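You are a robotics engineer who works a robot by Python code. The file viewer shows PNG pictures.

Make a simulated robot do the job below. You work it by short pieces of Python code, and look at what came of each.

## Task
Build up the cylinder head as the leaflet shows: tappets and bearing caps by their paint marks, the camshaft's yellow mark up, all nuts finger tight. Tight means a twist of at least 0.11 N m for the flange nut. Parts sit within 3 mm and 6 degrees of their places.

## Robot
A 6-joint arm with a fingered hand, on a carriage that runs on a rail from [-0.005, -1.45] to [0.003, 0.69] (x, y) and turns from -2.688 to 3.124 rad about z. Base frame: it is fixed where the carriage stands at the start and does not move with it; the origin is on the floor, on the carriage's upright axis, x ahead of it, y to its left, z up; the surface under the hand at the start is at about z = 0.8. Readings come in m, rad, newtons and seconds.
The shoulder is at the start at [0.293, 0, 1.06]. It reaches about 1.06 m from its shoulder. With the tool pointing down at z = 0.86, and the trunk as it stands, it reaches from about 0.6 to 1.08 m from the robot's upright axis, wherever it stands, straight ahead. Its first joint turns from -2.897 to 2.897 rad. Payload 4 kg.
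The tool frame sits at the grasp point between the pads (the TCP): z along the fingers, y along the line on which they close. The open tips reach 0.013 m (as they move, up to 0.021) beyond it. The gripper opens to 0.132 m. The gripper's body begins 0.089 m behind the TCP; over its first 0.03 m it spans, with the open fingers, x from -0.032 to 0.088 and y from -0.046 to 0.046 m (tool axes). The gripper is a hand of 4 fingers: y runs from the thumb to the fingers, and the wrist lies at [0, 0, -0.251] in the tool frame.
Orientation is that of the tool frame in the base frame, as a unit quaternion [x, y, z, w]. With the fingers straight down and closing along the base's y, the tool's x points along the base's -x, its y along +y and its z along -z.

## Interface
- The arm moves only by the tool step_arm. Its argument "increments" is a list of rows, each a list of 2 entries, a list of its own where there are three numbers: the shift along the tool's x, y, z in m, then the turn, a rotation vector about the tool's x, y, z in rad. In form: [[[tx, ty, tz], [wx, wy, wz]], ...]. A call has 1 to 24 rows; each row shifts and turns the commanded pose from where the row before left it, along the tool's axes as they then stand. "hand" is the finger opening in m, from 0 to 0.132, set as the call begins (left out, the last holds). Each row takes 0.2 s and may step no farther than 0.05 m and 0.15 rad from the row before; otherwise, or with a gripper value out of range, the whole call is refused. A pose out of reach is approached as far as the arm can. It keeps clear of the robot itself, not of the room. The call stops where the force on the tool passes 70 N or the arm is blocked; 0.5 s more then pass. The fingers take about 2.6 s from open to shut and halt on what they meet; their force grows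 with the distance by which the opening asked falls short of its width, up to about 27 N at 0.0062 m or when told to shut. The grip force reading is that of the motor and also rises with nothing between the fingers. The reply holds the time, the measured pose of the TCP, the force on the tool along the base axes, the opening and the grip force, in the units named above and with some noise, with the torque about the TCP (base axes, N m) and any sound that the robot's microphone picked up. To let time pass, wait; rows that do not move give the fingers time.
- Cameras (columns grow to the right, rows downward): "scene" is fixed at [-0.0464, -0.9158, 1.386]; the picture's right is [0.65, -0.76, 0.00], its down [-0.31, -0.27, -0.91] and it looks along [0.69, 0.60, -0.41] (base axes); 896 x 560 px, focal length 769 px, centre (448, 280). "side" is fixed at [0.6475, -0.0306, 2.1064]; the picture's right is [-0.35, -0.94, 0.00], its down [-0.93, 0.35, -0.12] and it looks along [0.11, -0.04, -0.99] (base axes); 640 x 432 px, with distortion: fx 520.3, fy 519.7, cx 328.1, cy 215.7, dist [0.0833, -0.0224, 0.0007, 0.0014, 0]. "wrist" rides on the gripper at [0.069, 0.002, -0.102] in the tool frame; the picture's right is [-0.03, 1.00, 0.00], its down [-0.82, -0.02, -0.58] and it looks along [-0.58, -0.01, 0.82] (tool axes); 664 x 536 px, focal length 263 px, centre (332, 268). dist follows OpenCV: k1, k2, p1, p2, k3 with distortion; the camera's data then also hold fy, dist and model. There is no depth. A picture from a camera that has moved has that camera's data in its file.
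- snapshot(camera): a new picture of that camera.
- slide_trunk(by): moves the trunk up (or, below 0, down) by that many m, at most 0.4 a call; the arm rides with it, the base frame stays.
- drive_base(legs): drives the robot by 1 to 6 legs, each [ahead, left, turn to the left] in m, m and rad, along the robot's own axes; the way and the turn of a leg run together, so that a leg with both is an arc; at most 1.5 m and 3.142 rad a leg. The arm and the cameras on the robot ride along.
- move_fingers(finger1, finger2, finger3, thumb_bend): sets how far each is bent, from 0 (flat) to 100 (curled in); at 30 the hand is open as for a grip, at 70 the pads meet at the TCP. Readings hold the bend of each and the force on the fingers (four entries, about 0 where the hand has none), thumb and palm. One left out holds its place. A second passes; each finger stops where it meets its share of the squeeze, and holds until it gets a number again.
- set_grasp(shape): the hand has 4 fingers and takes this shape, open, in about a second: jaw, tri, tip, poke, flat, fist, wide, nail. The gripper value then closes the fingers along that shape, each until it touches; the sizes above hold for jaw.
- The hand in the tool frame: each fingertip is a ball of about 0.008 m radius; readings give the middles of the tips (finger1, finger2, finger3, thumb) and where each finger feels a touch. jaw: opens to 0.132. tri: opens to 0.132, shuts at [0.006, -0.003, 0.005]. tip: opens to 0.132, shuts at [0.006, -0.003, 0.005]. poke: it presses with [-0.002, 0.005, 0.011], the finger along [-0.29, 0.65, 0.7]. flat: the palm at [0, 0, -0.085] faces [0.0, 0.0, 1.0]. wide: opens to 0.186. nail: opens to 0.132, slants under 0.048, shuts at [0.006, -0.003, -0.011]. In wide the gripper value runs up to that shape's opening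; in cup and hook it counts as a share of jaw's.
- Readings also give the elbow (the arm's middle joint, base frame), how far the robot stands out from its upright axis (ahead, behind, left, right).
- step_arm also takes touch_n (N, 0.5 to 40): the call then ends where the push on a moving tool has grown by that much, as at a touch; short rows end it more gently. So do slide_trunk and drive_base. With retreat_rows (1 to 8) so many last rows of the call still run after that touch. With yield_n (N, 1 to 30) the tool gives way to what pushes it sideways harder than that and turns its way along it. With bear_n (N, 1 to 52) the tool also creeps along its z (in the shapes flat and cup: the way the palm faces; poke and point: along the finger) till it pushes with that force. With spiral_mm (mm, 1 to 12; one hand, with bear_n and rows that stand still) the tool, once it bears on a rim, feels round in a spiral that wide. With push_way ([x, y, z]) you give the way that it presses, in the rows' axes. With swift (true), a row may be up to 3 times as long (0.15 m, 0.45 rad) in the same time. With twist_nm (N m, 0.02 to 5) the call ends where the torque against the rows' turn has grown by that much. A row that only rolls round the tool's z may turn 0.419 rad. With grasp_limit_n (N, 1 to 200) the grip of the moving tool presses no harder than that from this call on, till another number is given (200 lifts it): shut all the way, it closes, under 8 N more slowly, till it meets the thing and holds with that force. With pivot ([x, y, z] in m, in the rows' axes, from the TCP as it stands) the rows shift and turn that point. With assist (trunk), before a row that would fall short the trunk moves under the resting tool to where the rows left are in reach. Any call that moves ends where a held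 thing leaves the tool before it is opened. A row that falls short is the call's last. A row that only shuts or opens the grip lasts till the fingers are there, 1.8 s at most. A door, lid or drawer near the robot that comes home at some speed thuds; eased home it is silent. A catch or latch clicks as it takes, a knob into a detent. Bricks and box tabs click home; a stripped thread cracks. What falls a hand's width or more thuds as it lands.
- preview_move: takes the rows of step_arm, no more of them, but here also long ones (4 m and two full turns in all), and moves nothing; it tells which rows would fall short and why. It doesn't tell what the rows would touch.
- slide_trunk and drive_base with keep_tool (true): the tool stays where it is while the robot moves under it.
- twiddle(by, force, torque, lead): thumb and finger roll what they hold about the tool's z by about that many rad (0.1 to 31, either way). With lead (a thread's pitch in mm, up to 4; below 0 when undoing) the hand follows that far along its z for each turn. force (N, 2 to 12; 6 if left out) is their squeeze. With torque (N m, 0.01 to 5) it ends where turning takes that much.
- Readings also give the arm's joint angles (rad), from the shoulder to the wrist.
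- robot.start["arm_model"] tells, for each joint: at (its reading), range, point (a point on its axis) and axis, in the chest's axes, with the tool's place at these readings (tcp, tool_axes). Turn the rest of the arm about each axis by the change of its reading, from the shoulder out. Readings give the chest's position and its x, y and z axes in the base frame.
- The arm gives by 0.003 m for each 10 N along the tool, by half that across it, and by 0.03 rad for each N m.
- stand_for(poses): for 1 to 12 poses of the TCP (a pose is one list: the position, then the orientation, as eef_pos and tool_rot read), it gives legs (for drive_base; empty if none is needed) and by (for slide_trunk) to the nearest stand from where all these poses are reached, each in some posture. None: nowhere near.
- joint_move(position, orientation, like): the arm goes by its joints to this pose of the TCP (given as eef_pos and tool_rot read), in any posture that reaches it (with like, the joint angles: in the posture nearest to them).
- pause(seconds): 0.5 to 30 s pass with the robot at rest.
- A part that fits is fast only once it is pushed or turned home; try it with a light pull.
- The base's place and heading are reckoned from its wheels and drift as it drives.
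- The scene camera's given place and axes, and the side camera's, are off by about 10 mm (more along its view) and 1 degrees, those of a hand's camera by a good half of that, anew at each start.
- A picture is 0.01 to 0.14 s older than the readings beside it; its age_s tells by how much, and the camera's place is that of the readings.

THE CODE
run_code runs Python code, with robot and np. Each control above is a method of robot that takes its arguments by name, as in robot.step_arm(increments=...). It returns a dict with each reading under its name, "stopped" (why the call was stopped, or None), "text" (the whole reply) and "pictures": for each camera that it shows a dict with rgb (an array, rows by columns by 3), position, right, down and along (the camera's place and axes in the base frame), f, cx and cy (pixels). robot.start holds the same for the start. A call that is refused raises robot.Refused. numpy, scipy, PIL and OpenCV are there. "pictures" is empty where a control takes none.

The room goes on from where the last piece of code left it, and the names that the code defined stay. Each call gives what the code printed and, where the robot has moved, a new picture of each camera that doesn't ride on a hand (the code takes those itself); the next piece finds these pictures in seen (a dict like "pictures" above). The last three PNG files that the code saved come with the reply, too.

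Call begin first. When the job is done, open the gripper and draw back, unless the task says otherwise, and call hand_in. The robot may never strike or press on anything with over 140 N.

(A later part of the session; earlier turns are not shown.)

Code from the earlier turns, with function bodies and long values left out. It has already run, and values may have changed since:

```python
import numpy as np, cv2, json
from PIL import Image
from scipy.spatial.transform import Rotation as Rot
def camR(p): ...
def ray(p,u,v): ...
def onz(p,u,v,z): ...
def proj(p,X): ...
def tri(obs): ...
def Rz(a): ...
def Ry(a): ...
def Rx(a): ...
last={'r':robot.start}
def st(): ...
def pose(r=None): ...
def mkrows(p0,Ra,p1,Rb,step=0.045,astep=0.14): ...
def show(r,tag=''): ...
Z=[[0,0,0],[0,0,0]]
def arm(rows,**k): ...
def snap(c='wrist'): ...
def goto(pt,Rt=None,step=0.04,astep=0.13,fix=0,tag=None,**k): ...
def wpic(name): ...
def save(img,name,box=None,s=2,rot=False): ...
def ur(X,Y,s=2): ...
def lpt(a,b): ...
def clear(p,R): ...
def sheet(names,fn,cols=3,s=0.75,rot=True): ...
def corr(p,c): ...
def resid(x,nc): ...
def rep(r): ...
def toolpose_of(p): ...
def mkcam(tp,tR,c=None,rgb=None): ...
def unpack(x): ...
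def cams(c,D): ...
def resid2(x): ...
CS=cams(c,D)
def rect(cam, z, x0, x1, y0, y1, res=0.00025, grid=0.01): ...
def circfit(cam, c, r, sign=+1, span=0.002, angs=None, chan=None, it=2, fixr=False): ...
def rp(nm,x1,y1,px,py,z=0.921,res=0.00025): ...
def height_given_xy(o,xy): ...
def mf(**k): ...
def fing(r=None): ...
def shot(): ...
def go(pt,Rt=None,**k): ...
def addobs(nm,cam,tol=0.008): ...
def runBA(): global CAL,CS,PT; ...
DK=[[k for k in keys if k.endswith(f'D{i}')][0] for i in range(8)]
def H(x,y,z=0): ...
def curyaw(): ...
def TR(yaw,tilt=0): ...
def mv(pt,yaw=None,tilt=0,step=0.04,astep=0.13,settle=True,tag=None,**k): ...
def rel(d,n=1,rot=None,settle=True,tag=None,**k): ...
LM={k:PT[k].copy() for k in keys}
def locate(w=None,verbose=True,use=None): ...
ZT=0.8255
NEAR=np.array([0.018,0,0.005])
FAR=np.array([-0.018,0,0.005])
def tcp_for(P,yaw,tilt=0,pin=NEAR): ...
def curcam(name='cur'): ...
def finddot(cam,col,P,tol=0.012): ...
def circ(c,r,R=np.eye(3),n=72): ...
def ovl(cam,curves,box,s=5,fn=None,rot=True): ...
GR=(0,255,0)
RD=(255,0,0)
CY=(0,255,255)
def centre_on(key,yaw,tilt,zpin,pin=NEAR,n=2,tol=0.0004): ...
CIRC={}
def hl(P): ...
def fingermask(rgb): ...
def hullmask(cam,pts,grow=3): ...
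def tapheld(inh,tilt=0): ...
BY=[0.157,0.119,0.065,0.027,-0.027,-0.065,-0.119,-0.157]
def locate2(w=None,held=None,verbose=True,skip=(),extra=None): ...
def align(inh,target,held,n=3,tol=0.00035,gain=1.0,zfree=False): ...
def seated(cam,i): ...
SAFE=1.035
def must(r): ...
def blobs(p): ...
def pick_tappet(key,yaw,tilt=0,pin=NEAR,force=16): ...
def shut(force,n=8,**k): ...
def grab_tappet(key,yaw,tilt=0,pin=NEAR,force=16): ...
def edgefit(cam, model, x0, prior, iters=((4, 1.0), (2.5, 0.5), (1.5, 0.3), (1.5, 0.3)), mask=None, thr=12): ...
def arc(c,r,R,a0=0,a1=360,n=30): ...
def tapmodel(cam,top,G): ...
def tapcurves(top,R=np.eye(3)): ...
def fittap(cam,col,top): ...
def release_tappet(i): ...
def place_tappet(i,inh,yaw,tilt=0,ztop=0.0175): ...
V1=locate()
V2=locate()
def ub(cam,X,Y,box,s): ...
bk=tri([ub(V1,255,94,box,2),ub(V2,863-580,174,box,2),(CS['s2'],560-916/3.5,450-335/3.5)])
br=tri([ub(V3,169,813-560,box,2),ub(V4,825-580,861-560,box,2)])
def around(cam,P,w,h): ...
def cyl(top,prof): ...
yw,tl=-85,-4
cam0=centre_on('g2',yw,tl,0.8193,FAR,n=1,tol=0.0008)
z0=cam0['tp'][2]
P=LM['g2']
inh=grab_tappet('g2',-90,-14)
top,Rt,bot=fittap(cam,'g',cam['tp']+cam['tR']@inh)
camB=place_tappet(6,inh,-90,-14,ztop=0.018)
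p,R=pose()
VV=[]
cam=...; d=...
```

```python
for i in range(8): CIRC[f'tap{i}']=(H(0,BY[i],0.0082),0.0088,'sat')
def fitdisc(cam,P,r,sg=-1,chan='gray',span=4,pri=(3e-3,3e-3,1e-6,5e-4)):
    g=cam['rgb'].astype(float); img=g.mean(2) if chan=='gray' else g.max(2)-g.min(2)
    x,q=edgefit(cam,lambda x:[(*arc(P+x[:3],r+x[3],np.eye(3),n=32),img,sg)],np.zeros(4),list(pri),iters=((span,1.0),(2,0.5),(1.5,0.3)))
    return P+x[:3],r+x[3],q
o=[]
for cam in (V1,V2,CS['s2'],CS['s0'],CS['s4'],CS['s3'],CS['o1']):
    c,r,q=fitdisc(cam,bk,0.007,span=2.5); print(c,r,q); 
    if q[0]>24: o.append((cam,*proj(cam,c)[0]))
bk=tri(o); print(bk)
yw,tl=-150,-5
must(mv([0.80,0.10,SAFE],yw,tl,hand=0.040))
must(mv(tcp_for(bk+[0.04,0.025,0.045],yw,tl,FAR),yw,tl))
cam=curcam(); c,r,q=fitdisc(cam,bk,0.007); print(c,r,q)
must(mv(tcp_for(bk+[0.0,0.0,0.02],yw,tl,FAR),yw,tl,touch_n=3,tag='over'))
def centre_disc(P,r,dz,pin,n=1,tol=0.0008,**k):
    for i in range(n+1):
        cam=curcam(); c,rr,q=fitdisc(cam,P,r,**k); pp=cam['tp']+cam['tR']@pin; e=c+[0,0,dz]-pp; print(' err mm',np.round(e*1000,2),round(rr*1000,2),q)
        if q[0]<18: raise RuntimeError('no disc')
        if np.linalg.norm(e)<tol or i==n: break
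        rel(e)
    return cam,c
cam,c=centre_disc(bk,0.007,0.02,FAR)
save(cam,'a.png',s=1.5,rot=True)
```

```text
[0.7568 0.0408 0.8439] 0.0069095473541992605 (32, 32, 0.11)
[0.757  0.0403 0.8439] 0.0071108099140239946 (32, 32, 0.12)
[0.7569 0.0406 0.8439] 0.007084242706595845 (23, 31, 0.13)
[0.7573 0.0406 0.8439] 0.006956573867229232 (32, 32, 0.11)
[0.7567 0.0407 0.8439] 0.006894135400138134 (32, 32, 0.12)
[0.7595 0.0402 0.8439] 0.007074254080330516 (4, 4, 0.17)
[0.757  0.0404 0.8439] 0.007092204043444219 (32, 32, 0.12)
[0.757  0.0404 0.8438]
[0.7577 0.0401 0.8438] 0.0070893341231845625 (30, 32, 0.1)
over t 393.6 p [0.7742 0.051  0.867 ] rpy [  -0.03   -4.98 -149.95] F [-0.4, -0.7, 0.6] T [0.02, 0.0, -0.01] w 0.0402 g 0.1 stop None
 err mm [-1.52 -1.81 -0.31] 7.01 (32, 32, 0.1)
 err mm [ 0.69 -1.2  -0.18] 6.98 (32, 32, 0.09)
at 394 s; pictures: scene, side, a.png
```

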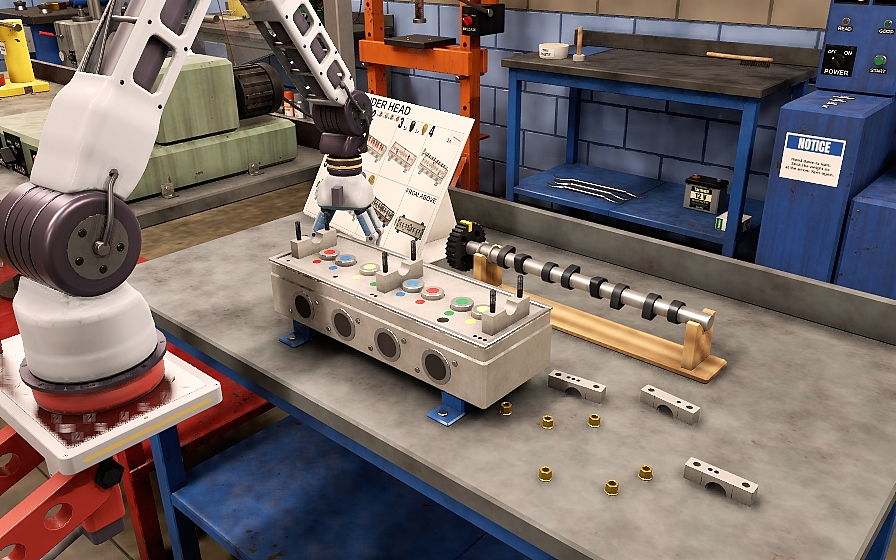

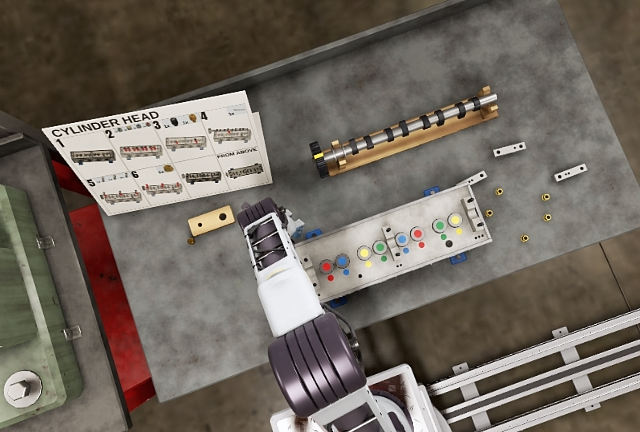

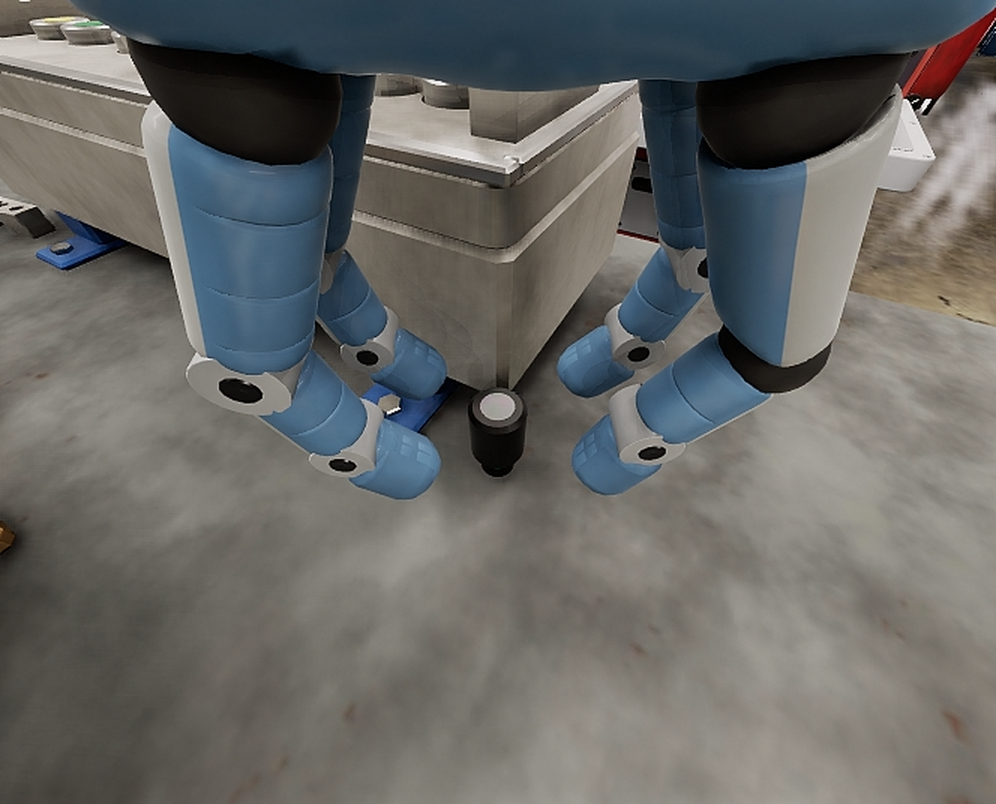

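```python
must(rel([0,0,-0.02],n=4,touch_n=3)); cam,c=centre_disc(bk,0.007,0.0,FAR,n=1)
must(rel([0,0,-0.010],n=2,touch_n=3)); cam0,c=centre_disc(bk,0.007,-0.010,FAR,n=2,tol=0.0006)
arm([Z],hand=0.028); shut(12); fing()
cam=curcam(); c2,r,q=fitdisc(cam,c,0.007); print(cam['tR'].T@(c2-cam['tp'])*1000,cam0['tR'].T@(c-cam0['tp'])*1000,q)
must(rel([0.004,0.003,0.012],n=2,touch_n=4)); must(rel([0.015,0.03,0.005],n=2)); must(rel([-0.02,0.10,0.0],n=4)); fing()
cam=curcam(); 
ovl(cam,[],(270,230,390,340),6,'a.png'); show(last['r'])
```

```text
err mm [ 1.82 -1.56 -1.02] 7.03 (32, 32, 0.11)
 err mm [0.83 0.7  1.23] 6.99 (32, 32, 0.11)
 err mm [-0.02  0.02  1.31] 6.99 (32, 32, 0.11)
 err mm [0.22 0.1  0.3 ] 6.98 (30, 32, 0.11)
 w 0.0072 g 12.0 tip bend [71.0, 65.0, 65.0, 72.0] tips [[18.1, 6.5, 4.1], [-17.7, 16.9, 4.4], [-17.8, -17.2, 3.5], [19.3, -4.9, 4.0]] ff [0.0, 10.4, 10.5, 0.0, 0.0, 0.0]
[-19.8075   0.396   -5.3462] [-18.6432   0.0131  -5.281 ] (32, 32, 0.11)
 w 0.0072 g 11.9 tip bend [71.0, 65.0, 65.0, 72.0] tips [[18.1, 6.5, 4.1], [-17.7, 16.9, 4.4], [-17.8, -17.2, 3.5], [19.3, -4.9, 4.0]] ff [0.0, 10.3, 10.4, 0.0, 0.0, 0.0]
 t 404.0 p [0.7739 0.1829 0.8541] rpy [   0.08   -5.01 -149.96] F [0.7, 0.2, 0.7] T [-0.01, 0.0, -0.02] w 0.0072 g 11.9 stop None
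at 404 s; pictures: scene, side, a.png
```

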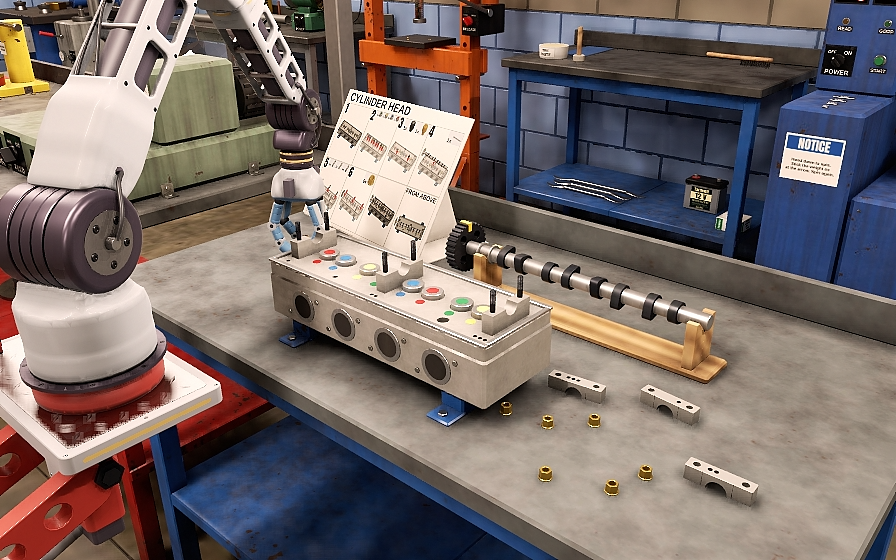

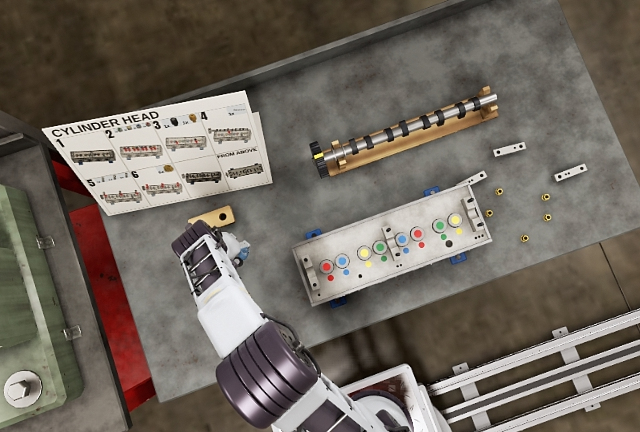

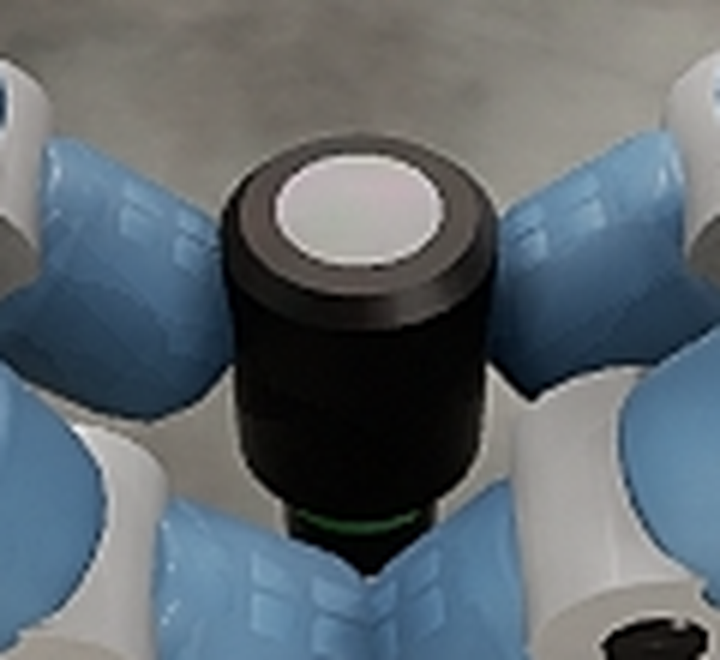

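```python
rel([0,0,-0.012],n=2); r=rel([0,0,-0.008],n=8,touch_n=2.5,tag='down')
cam=curcam(); P=cam['tp']+cam['tR']@np.array([-0.0198,0.0004,-0.0053]); print(P)
arm([Z,Z],hand=0.027); arm([Z,Z],hand=0.042); must(rel([0,0,0.04],n=4))
cam=curcam(); P[2]=bk[2]; c,r,q=fitdisc(cam,P,0.007); print(c,r,q); bk2=c
yw,tl=-90,-14
must(mv(tcp_for(bk2+[0,0,0.035],yw,tl),yw,tl)); cam,c=centre_disc(bk2,0.007,0.02,NEAR)
must(rel([0,0,-0.02],n=4,touch_n=3)); cam,c=centre_disc(bk2,0.007,0.0,NEAR,n=1)
must(rel([0,0,-0.009],n=2,touch_n=3)); cam0,c=centre_disc(bk2,0.007,-0.009,NEAR,n=3,tol=0.0005)
pb=[(0.0023,0.012,GR),(0.0283,0.012,GR),(0.044,0.0075,RD)]
i0=ovl(cam0,cyl(c,pb),(280,160,385,280),7)
arm([Z],hand=0.028); shut(20); fing()
cam=curcam(); c2,r,q=fitdisc(cam,c,0.007); print(cam['tR'].T@(c2-cam['tp'])*1000,cam0['tR'].T@(c-cam0['tp'])*1000,q)
i1=ovl(cam,cyl(c2,pb),(280,160,385,280),7); Image.fromarray(np.hstack([i0,i1])).save('a.png')
```

```text
down t 409.5 p [0.7727 0.1826 0.8369] rpy [  -0.04   -4.97 -149.84] F [0.4, -0.4, 1.6] T [0.0, 0.02, 0.04] w 0.0072 g 11.8 stop stopped in row 9: the force on the tool changed by as much as was asked; the commanded pose now lies on the row's line, as far along as the tool got
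[0.7568 0.1719 0.8433]
[0.7564 0.1723 0.8438] 0.006983997180019233 (32, 32, 0.12)
 err mm [ -0.2   -0.09 -13.51] 7.0 (32, 32, 0.11)
 err mm [-0.23  0.01 -0.51] 6.96 (32, 32, 0.06)
 err mm [ 0.11  1.41 -0.31] 6.89 (32, 32, 0.11)
 err mm [-0.52 -0.3  -0.18] 6.89 (32, 32, 0.1)
 err mm [-1.43 -1.92 -0.94] 7.01 (32, 32, 0.11)
 err mm [0.52 1.29 2.61] 6.84 (32, 32, 0.13)
 err mm [ 1.21 -0.31 -1.2 ] 6.9 (32, 32, 0.13)
 err mm [-0.98  0.33 -0.39] 6.93 (32, 32, 0.12)
 w 0.0117 g 19.6 tip bend [64.0, 72.0, 71.0, 65.0] tips [[18.4, 18.0, 4.5], [-18.3, 4.0, 4.0], [-17.5, -5.6, 4.0], [19.1, -15.1, 4.3]] ff [18.5, 0.0, 0.0, 0.1, 18.5, 0.0]
[16.3315 -1.2124 -3.4499] [16.2391 -0.9711 -3.4325] (8, 20, 0.75)
at 424 s; pictures: scene, side, a.png
```

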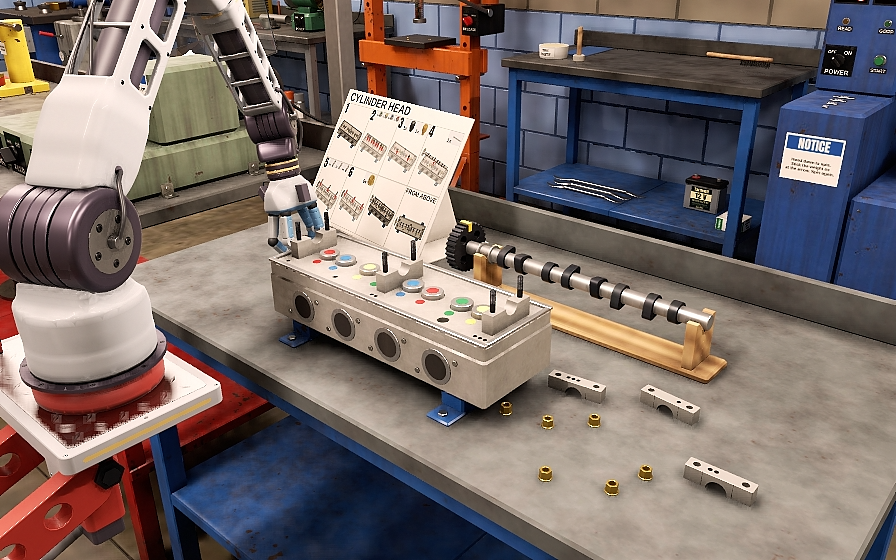

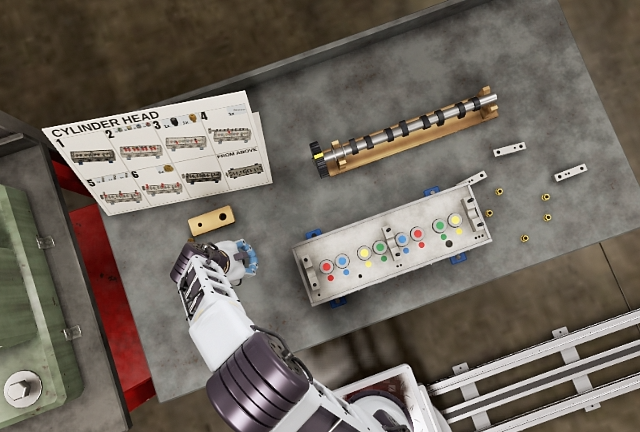

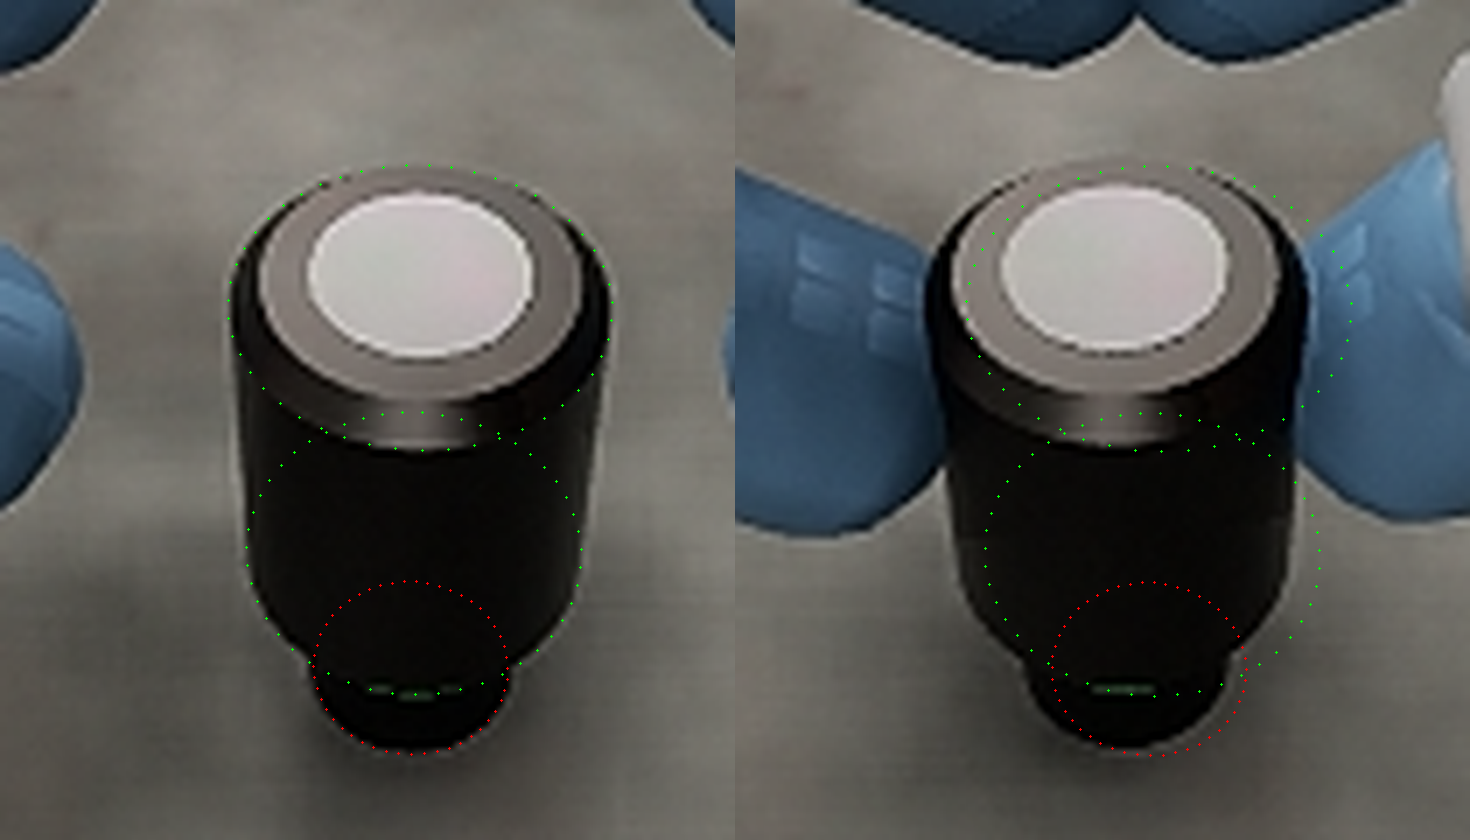

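```python
def sides(cam,c0,c1,r,n=10):
    # the two outline edges of a cylinder from c0 to c1
    a=(c1-c0)/np.linalg.norm(c1-c0); v=cam['position']-c0; v=v-a*(v@a); D=np.linalg.norm(v); v/=D; s=np.cross(a,v); out=[]
    for sg in (1,-1):
        o=v*(r/D)+sg*s*np.sqrt(1-(r/D)**2); P=c0+np.linspace(0,1,n)[:,None]*(c1-c0)+r*o; out.append((P,np.tile(o,(n,1)),np.tile(a,(n,1))))
    return out
def plugmodel(cam,top,G=None):
    g=cam['rgb'].astype(float); gray=g.mean(2); v=cam['position']-top; az=np.degrees(np.arctan2(v[1],v[0]))
    def model(x):
        R=Rot.from_rotvec([x[3],x[4],0]).as_matrix(); up=R[:,2]; c=top+x[:3]; G_=G if G is not None else x[5:]
        M=[(*arc(c,G_[0],R),gray,-1)]
        M+=[(*s,gray,1) for s in sides(cam,c-up*0.019,c-up*0.027,G_[1],8)]
        for a0,a1 in ((-75,-45),(45,75)): M.append((*arc(c-up*G_[2],G_[1],R,az+a0,az+a1,6),gray,1))
        M.append((*arc(c-up*G_[3],G_[4],R,az-70,az+70,20),gray,1))
        return M
    return model
x,q=edgefit(cam0,plugmodel(cam0,c),[0,0,0,0,0,0.007,0.012,0.0283,0.044,0.0075],[1e-3,1e-3,1e-5,1e-5,1e-5,5e-4,5e-4,2e-3,3e-4,1e-3],iters=((2,0.5),(1.5,0.3),(1.5,0.3))); print(x*1000,q); GB=x[5:].copy()
def fitplug(cam,top,model=plugmodel,G=None,L=0.044,zp=1e-3,span=7):
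    G=GB if G is None else G
    x,q=edgefit(cam,model(cam,top,G),np.zeros(5),[3e-3,3e-3,zp,0.1,0.1],iters=((span,2.0),(4,1.0),(2,0.5),(1.5,0.3),(1.5,0.3)))
    Rt=Rot.from_rotvec([x[3],x[4],0]).as_matrix(); top=top+x[:3]; bot=top-Rt[:,2]*L
    print(' plug tilt',np.round(np.degrees(x[3:]),2),q,'top',top,'bottom',bot); return top,Rt,bot
top,Rt,bot=fitplug(cam,c,zp=1e-4)
arm([Z,Z],hand=0.029); cam0=curcam(); top0,Rt0,bot0=fitplug(cam0,top,zp=1e-4)
shut(20); fing(); cam=curcam(); top,Rt,bot=fitplug(cam,top0,zp=1e-4)
def cylR(top,R,prof): return [(circ(np.array(top)-R[:,2]*dz,r,R,n=50),col) for dz,r,col in prof]
Image.fromarray(np.hstack([ovl(cam0,cylR(top0,Rt0,pb),(280,160,385,280),5),ovl(cam,cylR(top,Rt,pb),(280,160,385,280),5)])).save('a.png')
```

```text
[ 0.0061 -0.0151 -0.0001 -0.     -0.      6.9119 11.8828 28.2418 43.8356  7.5792] (77, 78, 0.12)
 plug tilt [0.27 1.2 ] (67, 78, 0.2) top [0.7588 0.1714 0.8439] bottom [0.7579 0.1717 0.7999]
 plug tilt [-0.06 -0.02] (75, 78, 0.12) top [0.7573 0.1715 0.8439] bottom [0.7573 0.1715 0.7999]
 w 0.0126 g 19.7 tip bend [65.0, 71.0, 72.0, 64.0] tips [[18.3, 17.2, 5.2], [-18.1, 5.8, 4.0], [-17.5, -3.9, 5.0], [19.3, -15.7, 3.8]] ff [17.8, 0.0, 0.1, 0.0, 17.7, 0.1]
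 plug tilt [ 0.29 -0.52] (71, 78, 0.13) top [0.7573 0.1712 0.8439] bottom [0.7577 0.1714 0.7999]
at 428 s; pictures: scene, side, a.png
```

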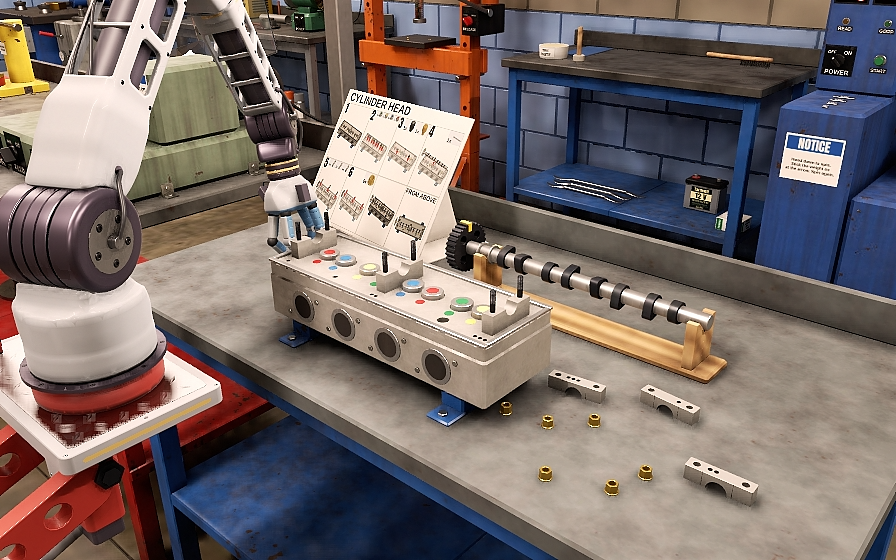

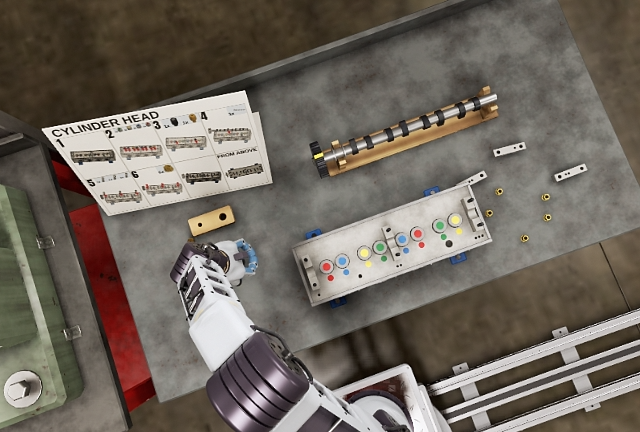

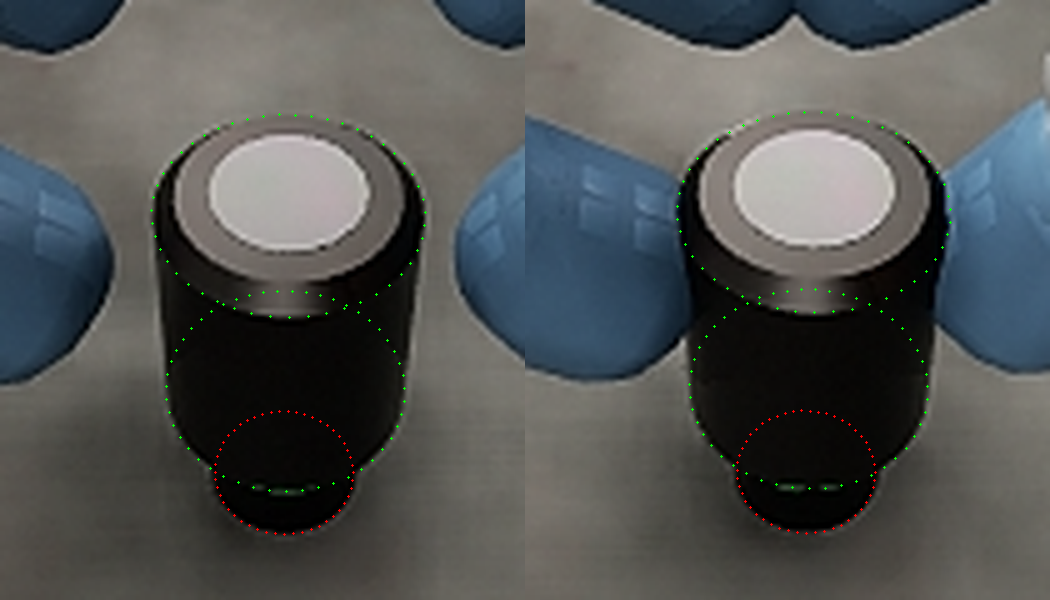

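```python
inT=cam['tR'].T@(top-cam['tp']); inB=cam['tR'].T@(bot-cam['tp']); print(inT*1000,inB*1000)
heldP=np.vstack([circ(inT,0.0125,Ry(14)),circ(inT+(inB-inT)*0.65,0.0125,Ry(14)),circ(inB,0.0085,Ry(14))])
must(rel([0,0,0.02],n=2)); p,R=pose(); must(rel([0,0,1.05-p[2]],n=6,settle=False))
HL=H(-0.0459,-0.125); HS=H(-0.0459,0.0921)
must(mv(tcp_for(HL+[0,0,0.085],0,-14,inB),0,-14))
align(inB,HL+[0,0,0.085],heldP,n=1,tol=0.001)
must(rel([0,0,-0.04],n=2)); must(rel([0,0,-0.033],n=4,touch_n=4))
cam=align(inB,HL+[0,0,0.008],heldP,n=1); cam=align(inB,HL+[0,0,0.003],heldP,n=3,tol=0.0004)
top,Rt,bot=fitplug(cam,cam['tp']+cam['tR']@inT,zp=2e-4,span=3); print((bot-HL)*1000)
ovl(cam,cylR(top,Rt,pb)+[(circ(c,r),CY) for c,r,k in CIRC.values()],(220,130,440,330),5,'a.png'); None
```

```text
[15.4039 -0.0476 -3.3133] [26.2396  0.2972 39.3302]
 align err mm [-0.05  2.04  1.95] n 276 tilt [  0.29 -13.75  -0.15]
 align err mm [-0.21 -0.99 -1.31] n 278 tilt [  0.19 -13.77  -0.09]
 align err mm [-0.02 -1.79 -5.24] n 155 tilt [  0.28 -13.72  -0.19]
 align err mm [-0.16  0.03 -0.91] n 145 tilt [  0.28 -13.81  -0.18]
 align err mm [-0.17  0.02 -5.9 ] n 145 tilt [  0.27 -13.81  -0.18]
 align err mm [1.27 0.06 0.86] n 116 tilt [  0.25 -13.85  -0.16]
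 align err mm [-0.12  0.07 -0.09] n 128 tilt [  0.22 -13.79  -0.16]
 plug tilt [1.  0.2] (61, 67, 0.14) top [ 0.6235 -0.308   0.9665] bottom [ 0.6233 -0.3073  0.9225]
[0.289  0.0839 3.1957]
at 439 s; pictures: scene, side, a.png
```

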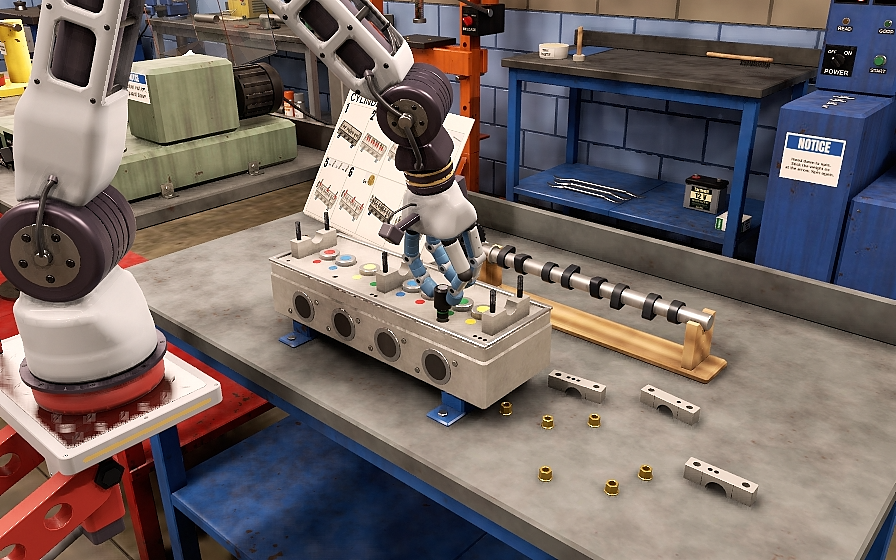

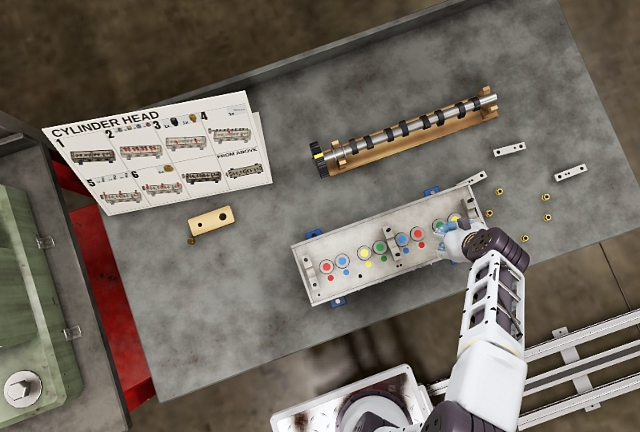

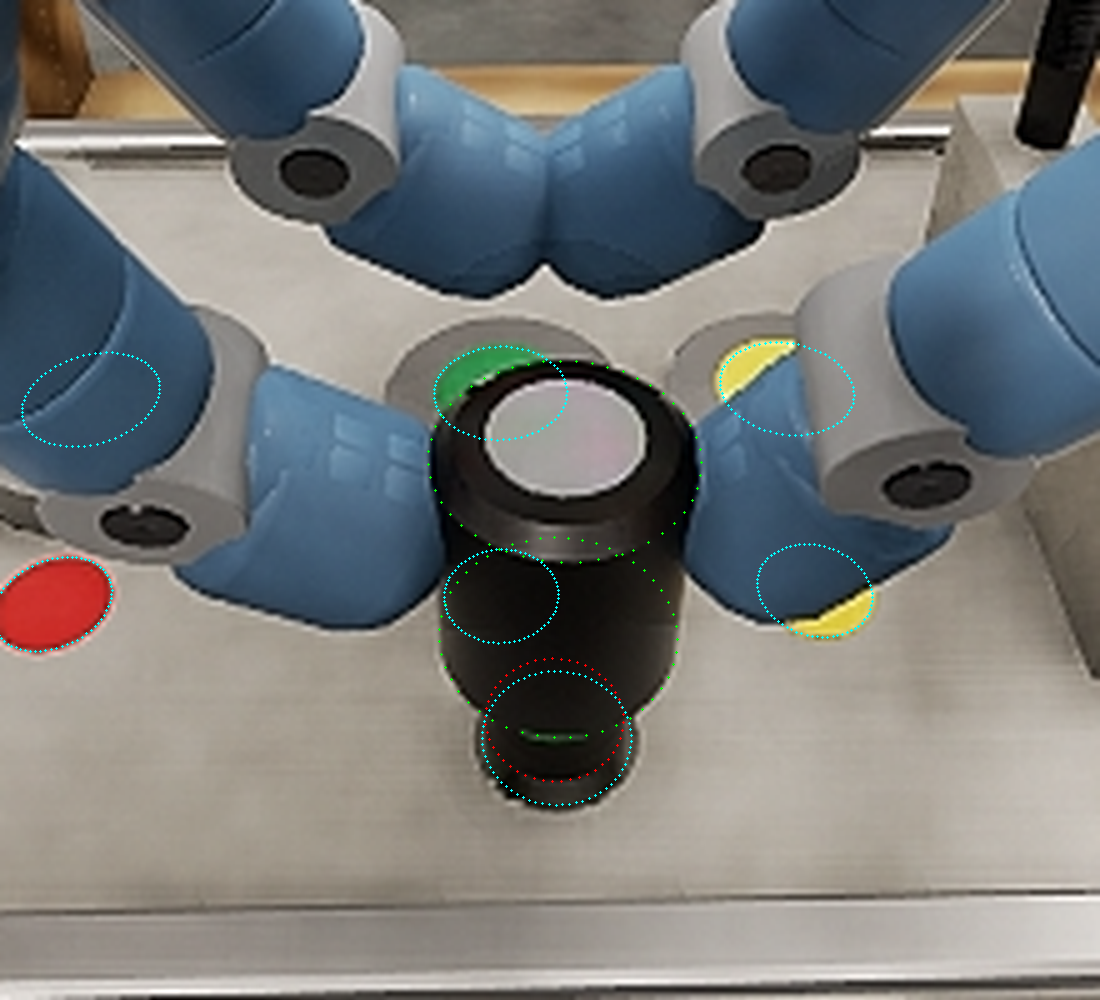

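```python
def sounds(r):
    return [l for l in r['text'].split('\n') if any(w in l.lower() for w in ('sound','click','thud','crack','hear'))]
def feed(inB,target,held,steps,dz=0.003,touch=12,fmax=10,lat=0.6):
    for i in range(steps):
        r=rel([0,0,-dz],n=2,touch_n=touch,settle=False); s=r['stopped']; sn=sounds(r); r=arm([Z,Z,Z]); F=np.array(r['mean force'])
        cam=locate2(held=held,verbose=False); e=(cam['tp']+cam['tR']@inB-target); print(i,'pos',np.round(e*1000,2),'F',F,'stop' if s else '',sn+sounds(r))
        if s or F[2]>fmax: break
        if lat and np.linalg.norm(F[:2])>2.5: rel([*(F[:2]*0.00015*lat),0])
    return cam
cam=feed(inB,HL,heldP,7)
top,Rt,bot=fitplug(cam,cam['tp']+cam['tR']@inT,zp=2e-4,span=3); fing()
ovl(cam,cylR(top,Rt,pb)+[(circ(c,r),CY) for c,r,k in CIRC.values()],(270,150,400,290),5,'a.png'); None
```

```text
0 pos [ 0.27  0.53 -0.02] F [-0.02  0.03 -0.41]  []
1 pos [ 0.56  0.05 -2.76] F [ 0.17 -0.37  0.34]  []
2 pos [ 0.25 -0.06 -5.44] F [-0.45 -0.45  2.46]  []
3 pos [ 0.06 -0.22 -7.89] F [ 0.17 -0.32  2.72]  []
4 pos [ -0.75  -0.44 -10.65] F [0.67 0.17 4.75]  []
5 pos [ -1.24  -0.42 -12.18] F [0.91 0.49 8.86]  []
6 pos [ -0.61  -0.74 -13.75] F [ 0.47  1.04 13.19]  []
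 plug tilt [ 1.81 -0.48] (36, 56, 0.19) top [ 0.6236 -0.309   0.9496] bottom [ 0.6239 -0.3076  0.9057]
 w 0.0127 g 20.1 tip bend [66.0, 71.0, 72.0, 64.0] tips [[17.7, 16.4, 3.3], [-18.1, 5.8, 4.0], [-17.5, -3.9, 5.0], [19.5, -16.9, 3.5]] ff [21.6, 0.0, 0.0, 0.0, 20.2, 0.0]
at 451 s; pictures: scene, side, a.png
```

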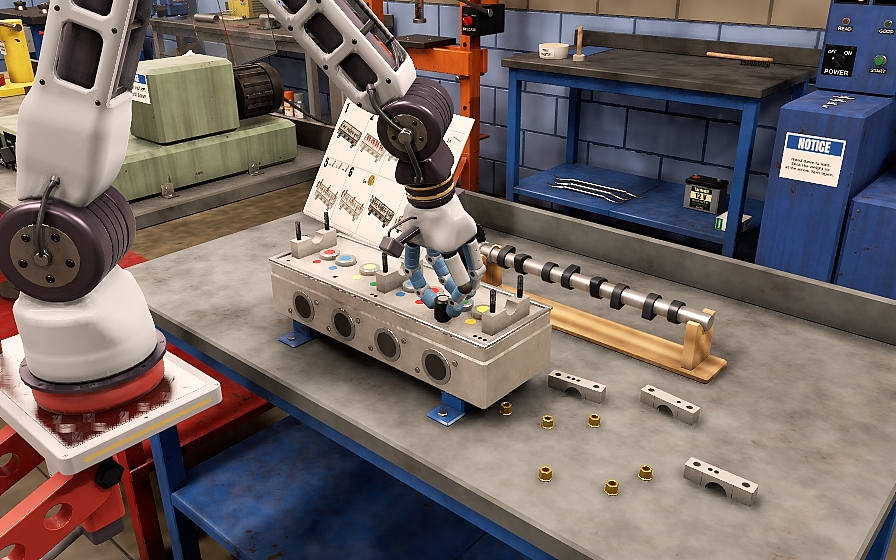

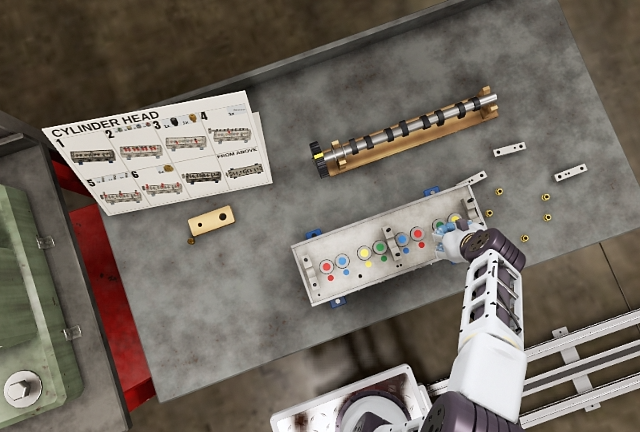

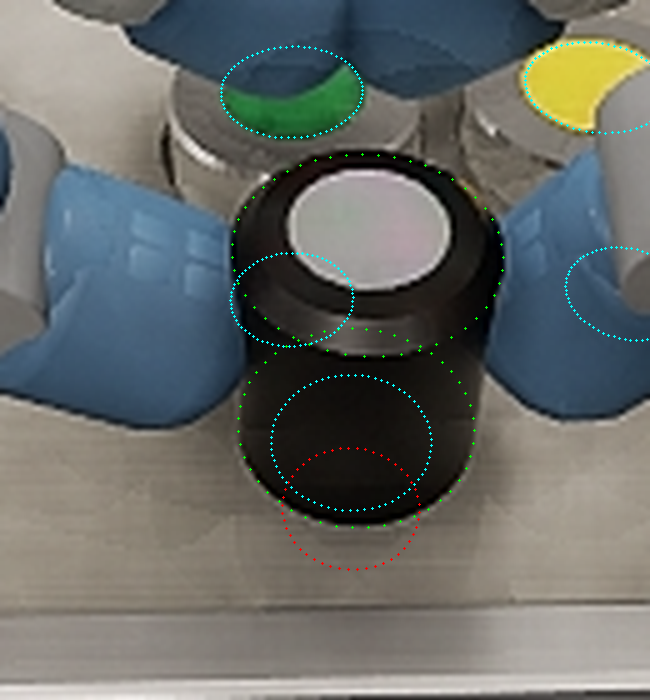

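```python
rel([0,0.0008,0])
cam=feed(inB,HL,heldP,4,dz=0.002,fmax=24)
c,r,q=fitdisc(cam,cam['tp']+cam['tR']@inT,0.0069); X=height_given_xy((cam,*proj(cam,c)[0]),HL[:2]); print(hl(X)*1000,q); fing()
top,Rt,bot=fitplug(cam,X,zp=2e-4,span=3)
ovl(cam,cylR(HL+[0,0,0.0283],np.eye(3),pb[:2])+[(circ(c,r),CY) for c,r,k in CIRC.values()],(270,150,400,290),5,'a.png'); None
```

```text
0 pos [ -0.81   0.16 -16.76] F [ 0.69 -1.67  9.99]  ['heard: snap']
1 pos [ -0.07   0.08 -17.51] F [-0.94 -0.99 11.87]  []
2 pos [ -0.37  -0.21 -18.22] F [ 0.68  0.81 17.11]  []
3 pos [ -0.28  -0.31 -18.75] F [-0.88  0.61 23.28]  []
[ -45.9084 -125.1871   28.1096] (32, 32, 0.11)
 w 0.0131 g 20.1 tip bend [65.0, 71.0, 72.0, 64.0] tips [[17.7, 16.9, 3.8], [-18.1, 5.8, 4.0], [-17.5, -3.9, 5.0], [18.1, -16.1, 4.2]] ff [23.1, 0.1, 0.0, 0.0, 22.2, 0.0]
 plug tilt [ 0.17 -0.54] (49, 57, 0.13) top [ 0.6229 -0.3075  0.9475] bottom [ 0.6233 -0.3074  0.9035]
at 458 s; pictures: scene, side, a.png
```

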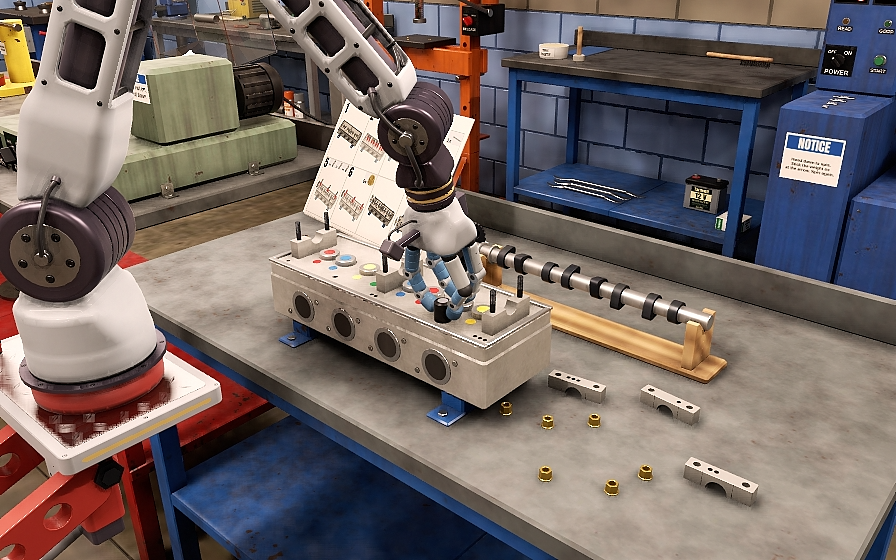

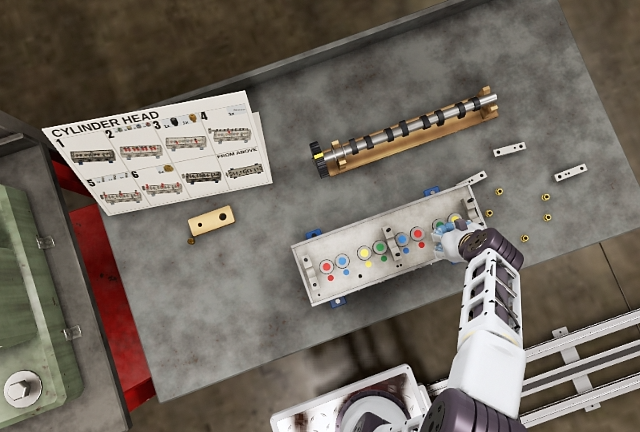

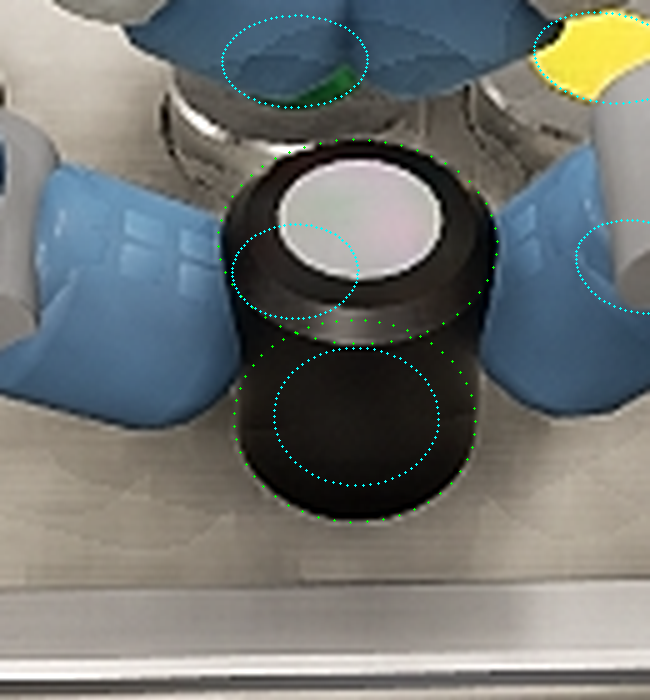

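```python
def meanF(n=3):
    r=arm([Z]*n); return np.array(r['mean force'])
for i in range(8):
    r=rel([0,0,0.0015],settle=False); F=meanF(); print(F,sounds(r))
    if F[2]<-2.5: break
cam=locate2(held=heldP,verbose=False); c,r,q=fitdisc(cam,cam['tp']+cam['tR']@inT,0.0069); X=height_given_xy((cam,*proj(cam,c)[0]),HL[:2]); print('under pull',hl(X)*1000,q)
rel([0,0,-0.001]); arm([Z,Z],hand=0.034); must(rel([0,0,0.04],n=4,touch_n=4)); must(rel([0,0,0.05],n=2))
CIRC.pop('large'); cam=locate2(verbose=False); c,r,q=fitdisc(cam,HL+[0,0,0.028],0.0069); print('free',hl(height_given_xy((cam,*proj(cam,c)[0]),HL[:2]))*1000,q)
CIRC['blk']=(HL+[0,0,0.0282],0.0069,'light')
yw,tl=-45,-16
must(mv(tcp_for([br[0],br[1],SAFE],yw,tl),yw,tl,hand=0.030))
must(mv(tcp_for(br+[0,0,0.05],yw,tl),yw,tl)); must(mv(tcp_for(br+[0,0,0.018],yw,tl),yw,tl,touch_n=3))
cam=curcam(); pr=[(0.0015,0.0075,GR),(0.018,0.0075,GR),(0.030,0.0038,RD)]
ovl(cam,cyl(br,pr),(270,150,400,290),7,'a.png'); None
```

```text
[-0.35 -0.91 18.71] []
[ 0.1  -1.51 15.74] []
[-1.2  -0.98 11.5 ] []
[-0.52 -0.36  8.43] []
[-1.13 -0.41  5.66] []
[-1.15  1.14  3.42] []
[-1.97 -1.37 -1.37] []
[-1.48 -1.47 -5.21] []
under pull [ -45.9019 -125.0431   28.4268] (32, 32, 0.12)
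free [ -45.8989 -124.9751   28.9736] (32, 32, 0.1)
at 479 s; pictures: scene, side, a.png
```

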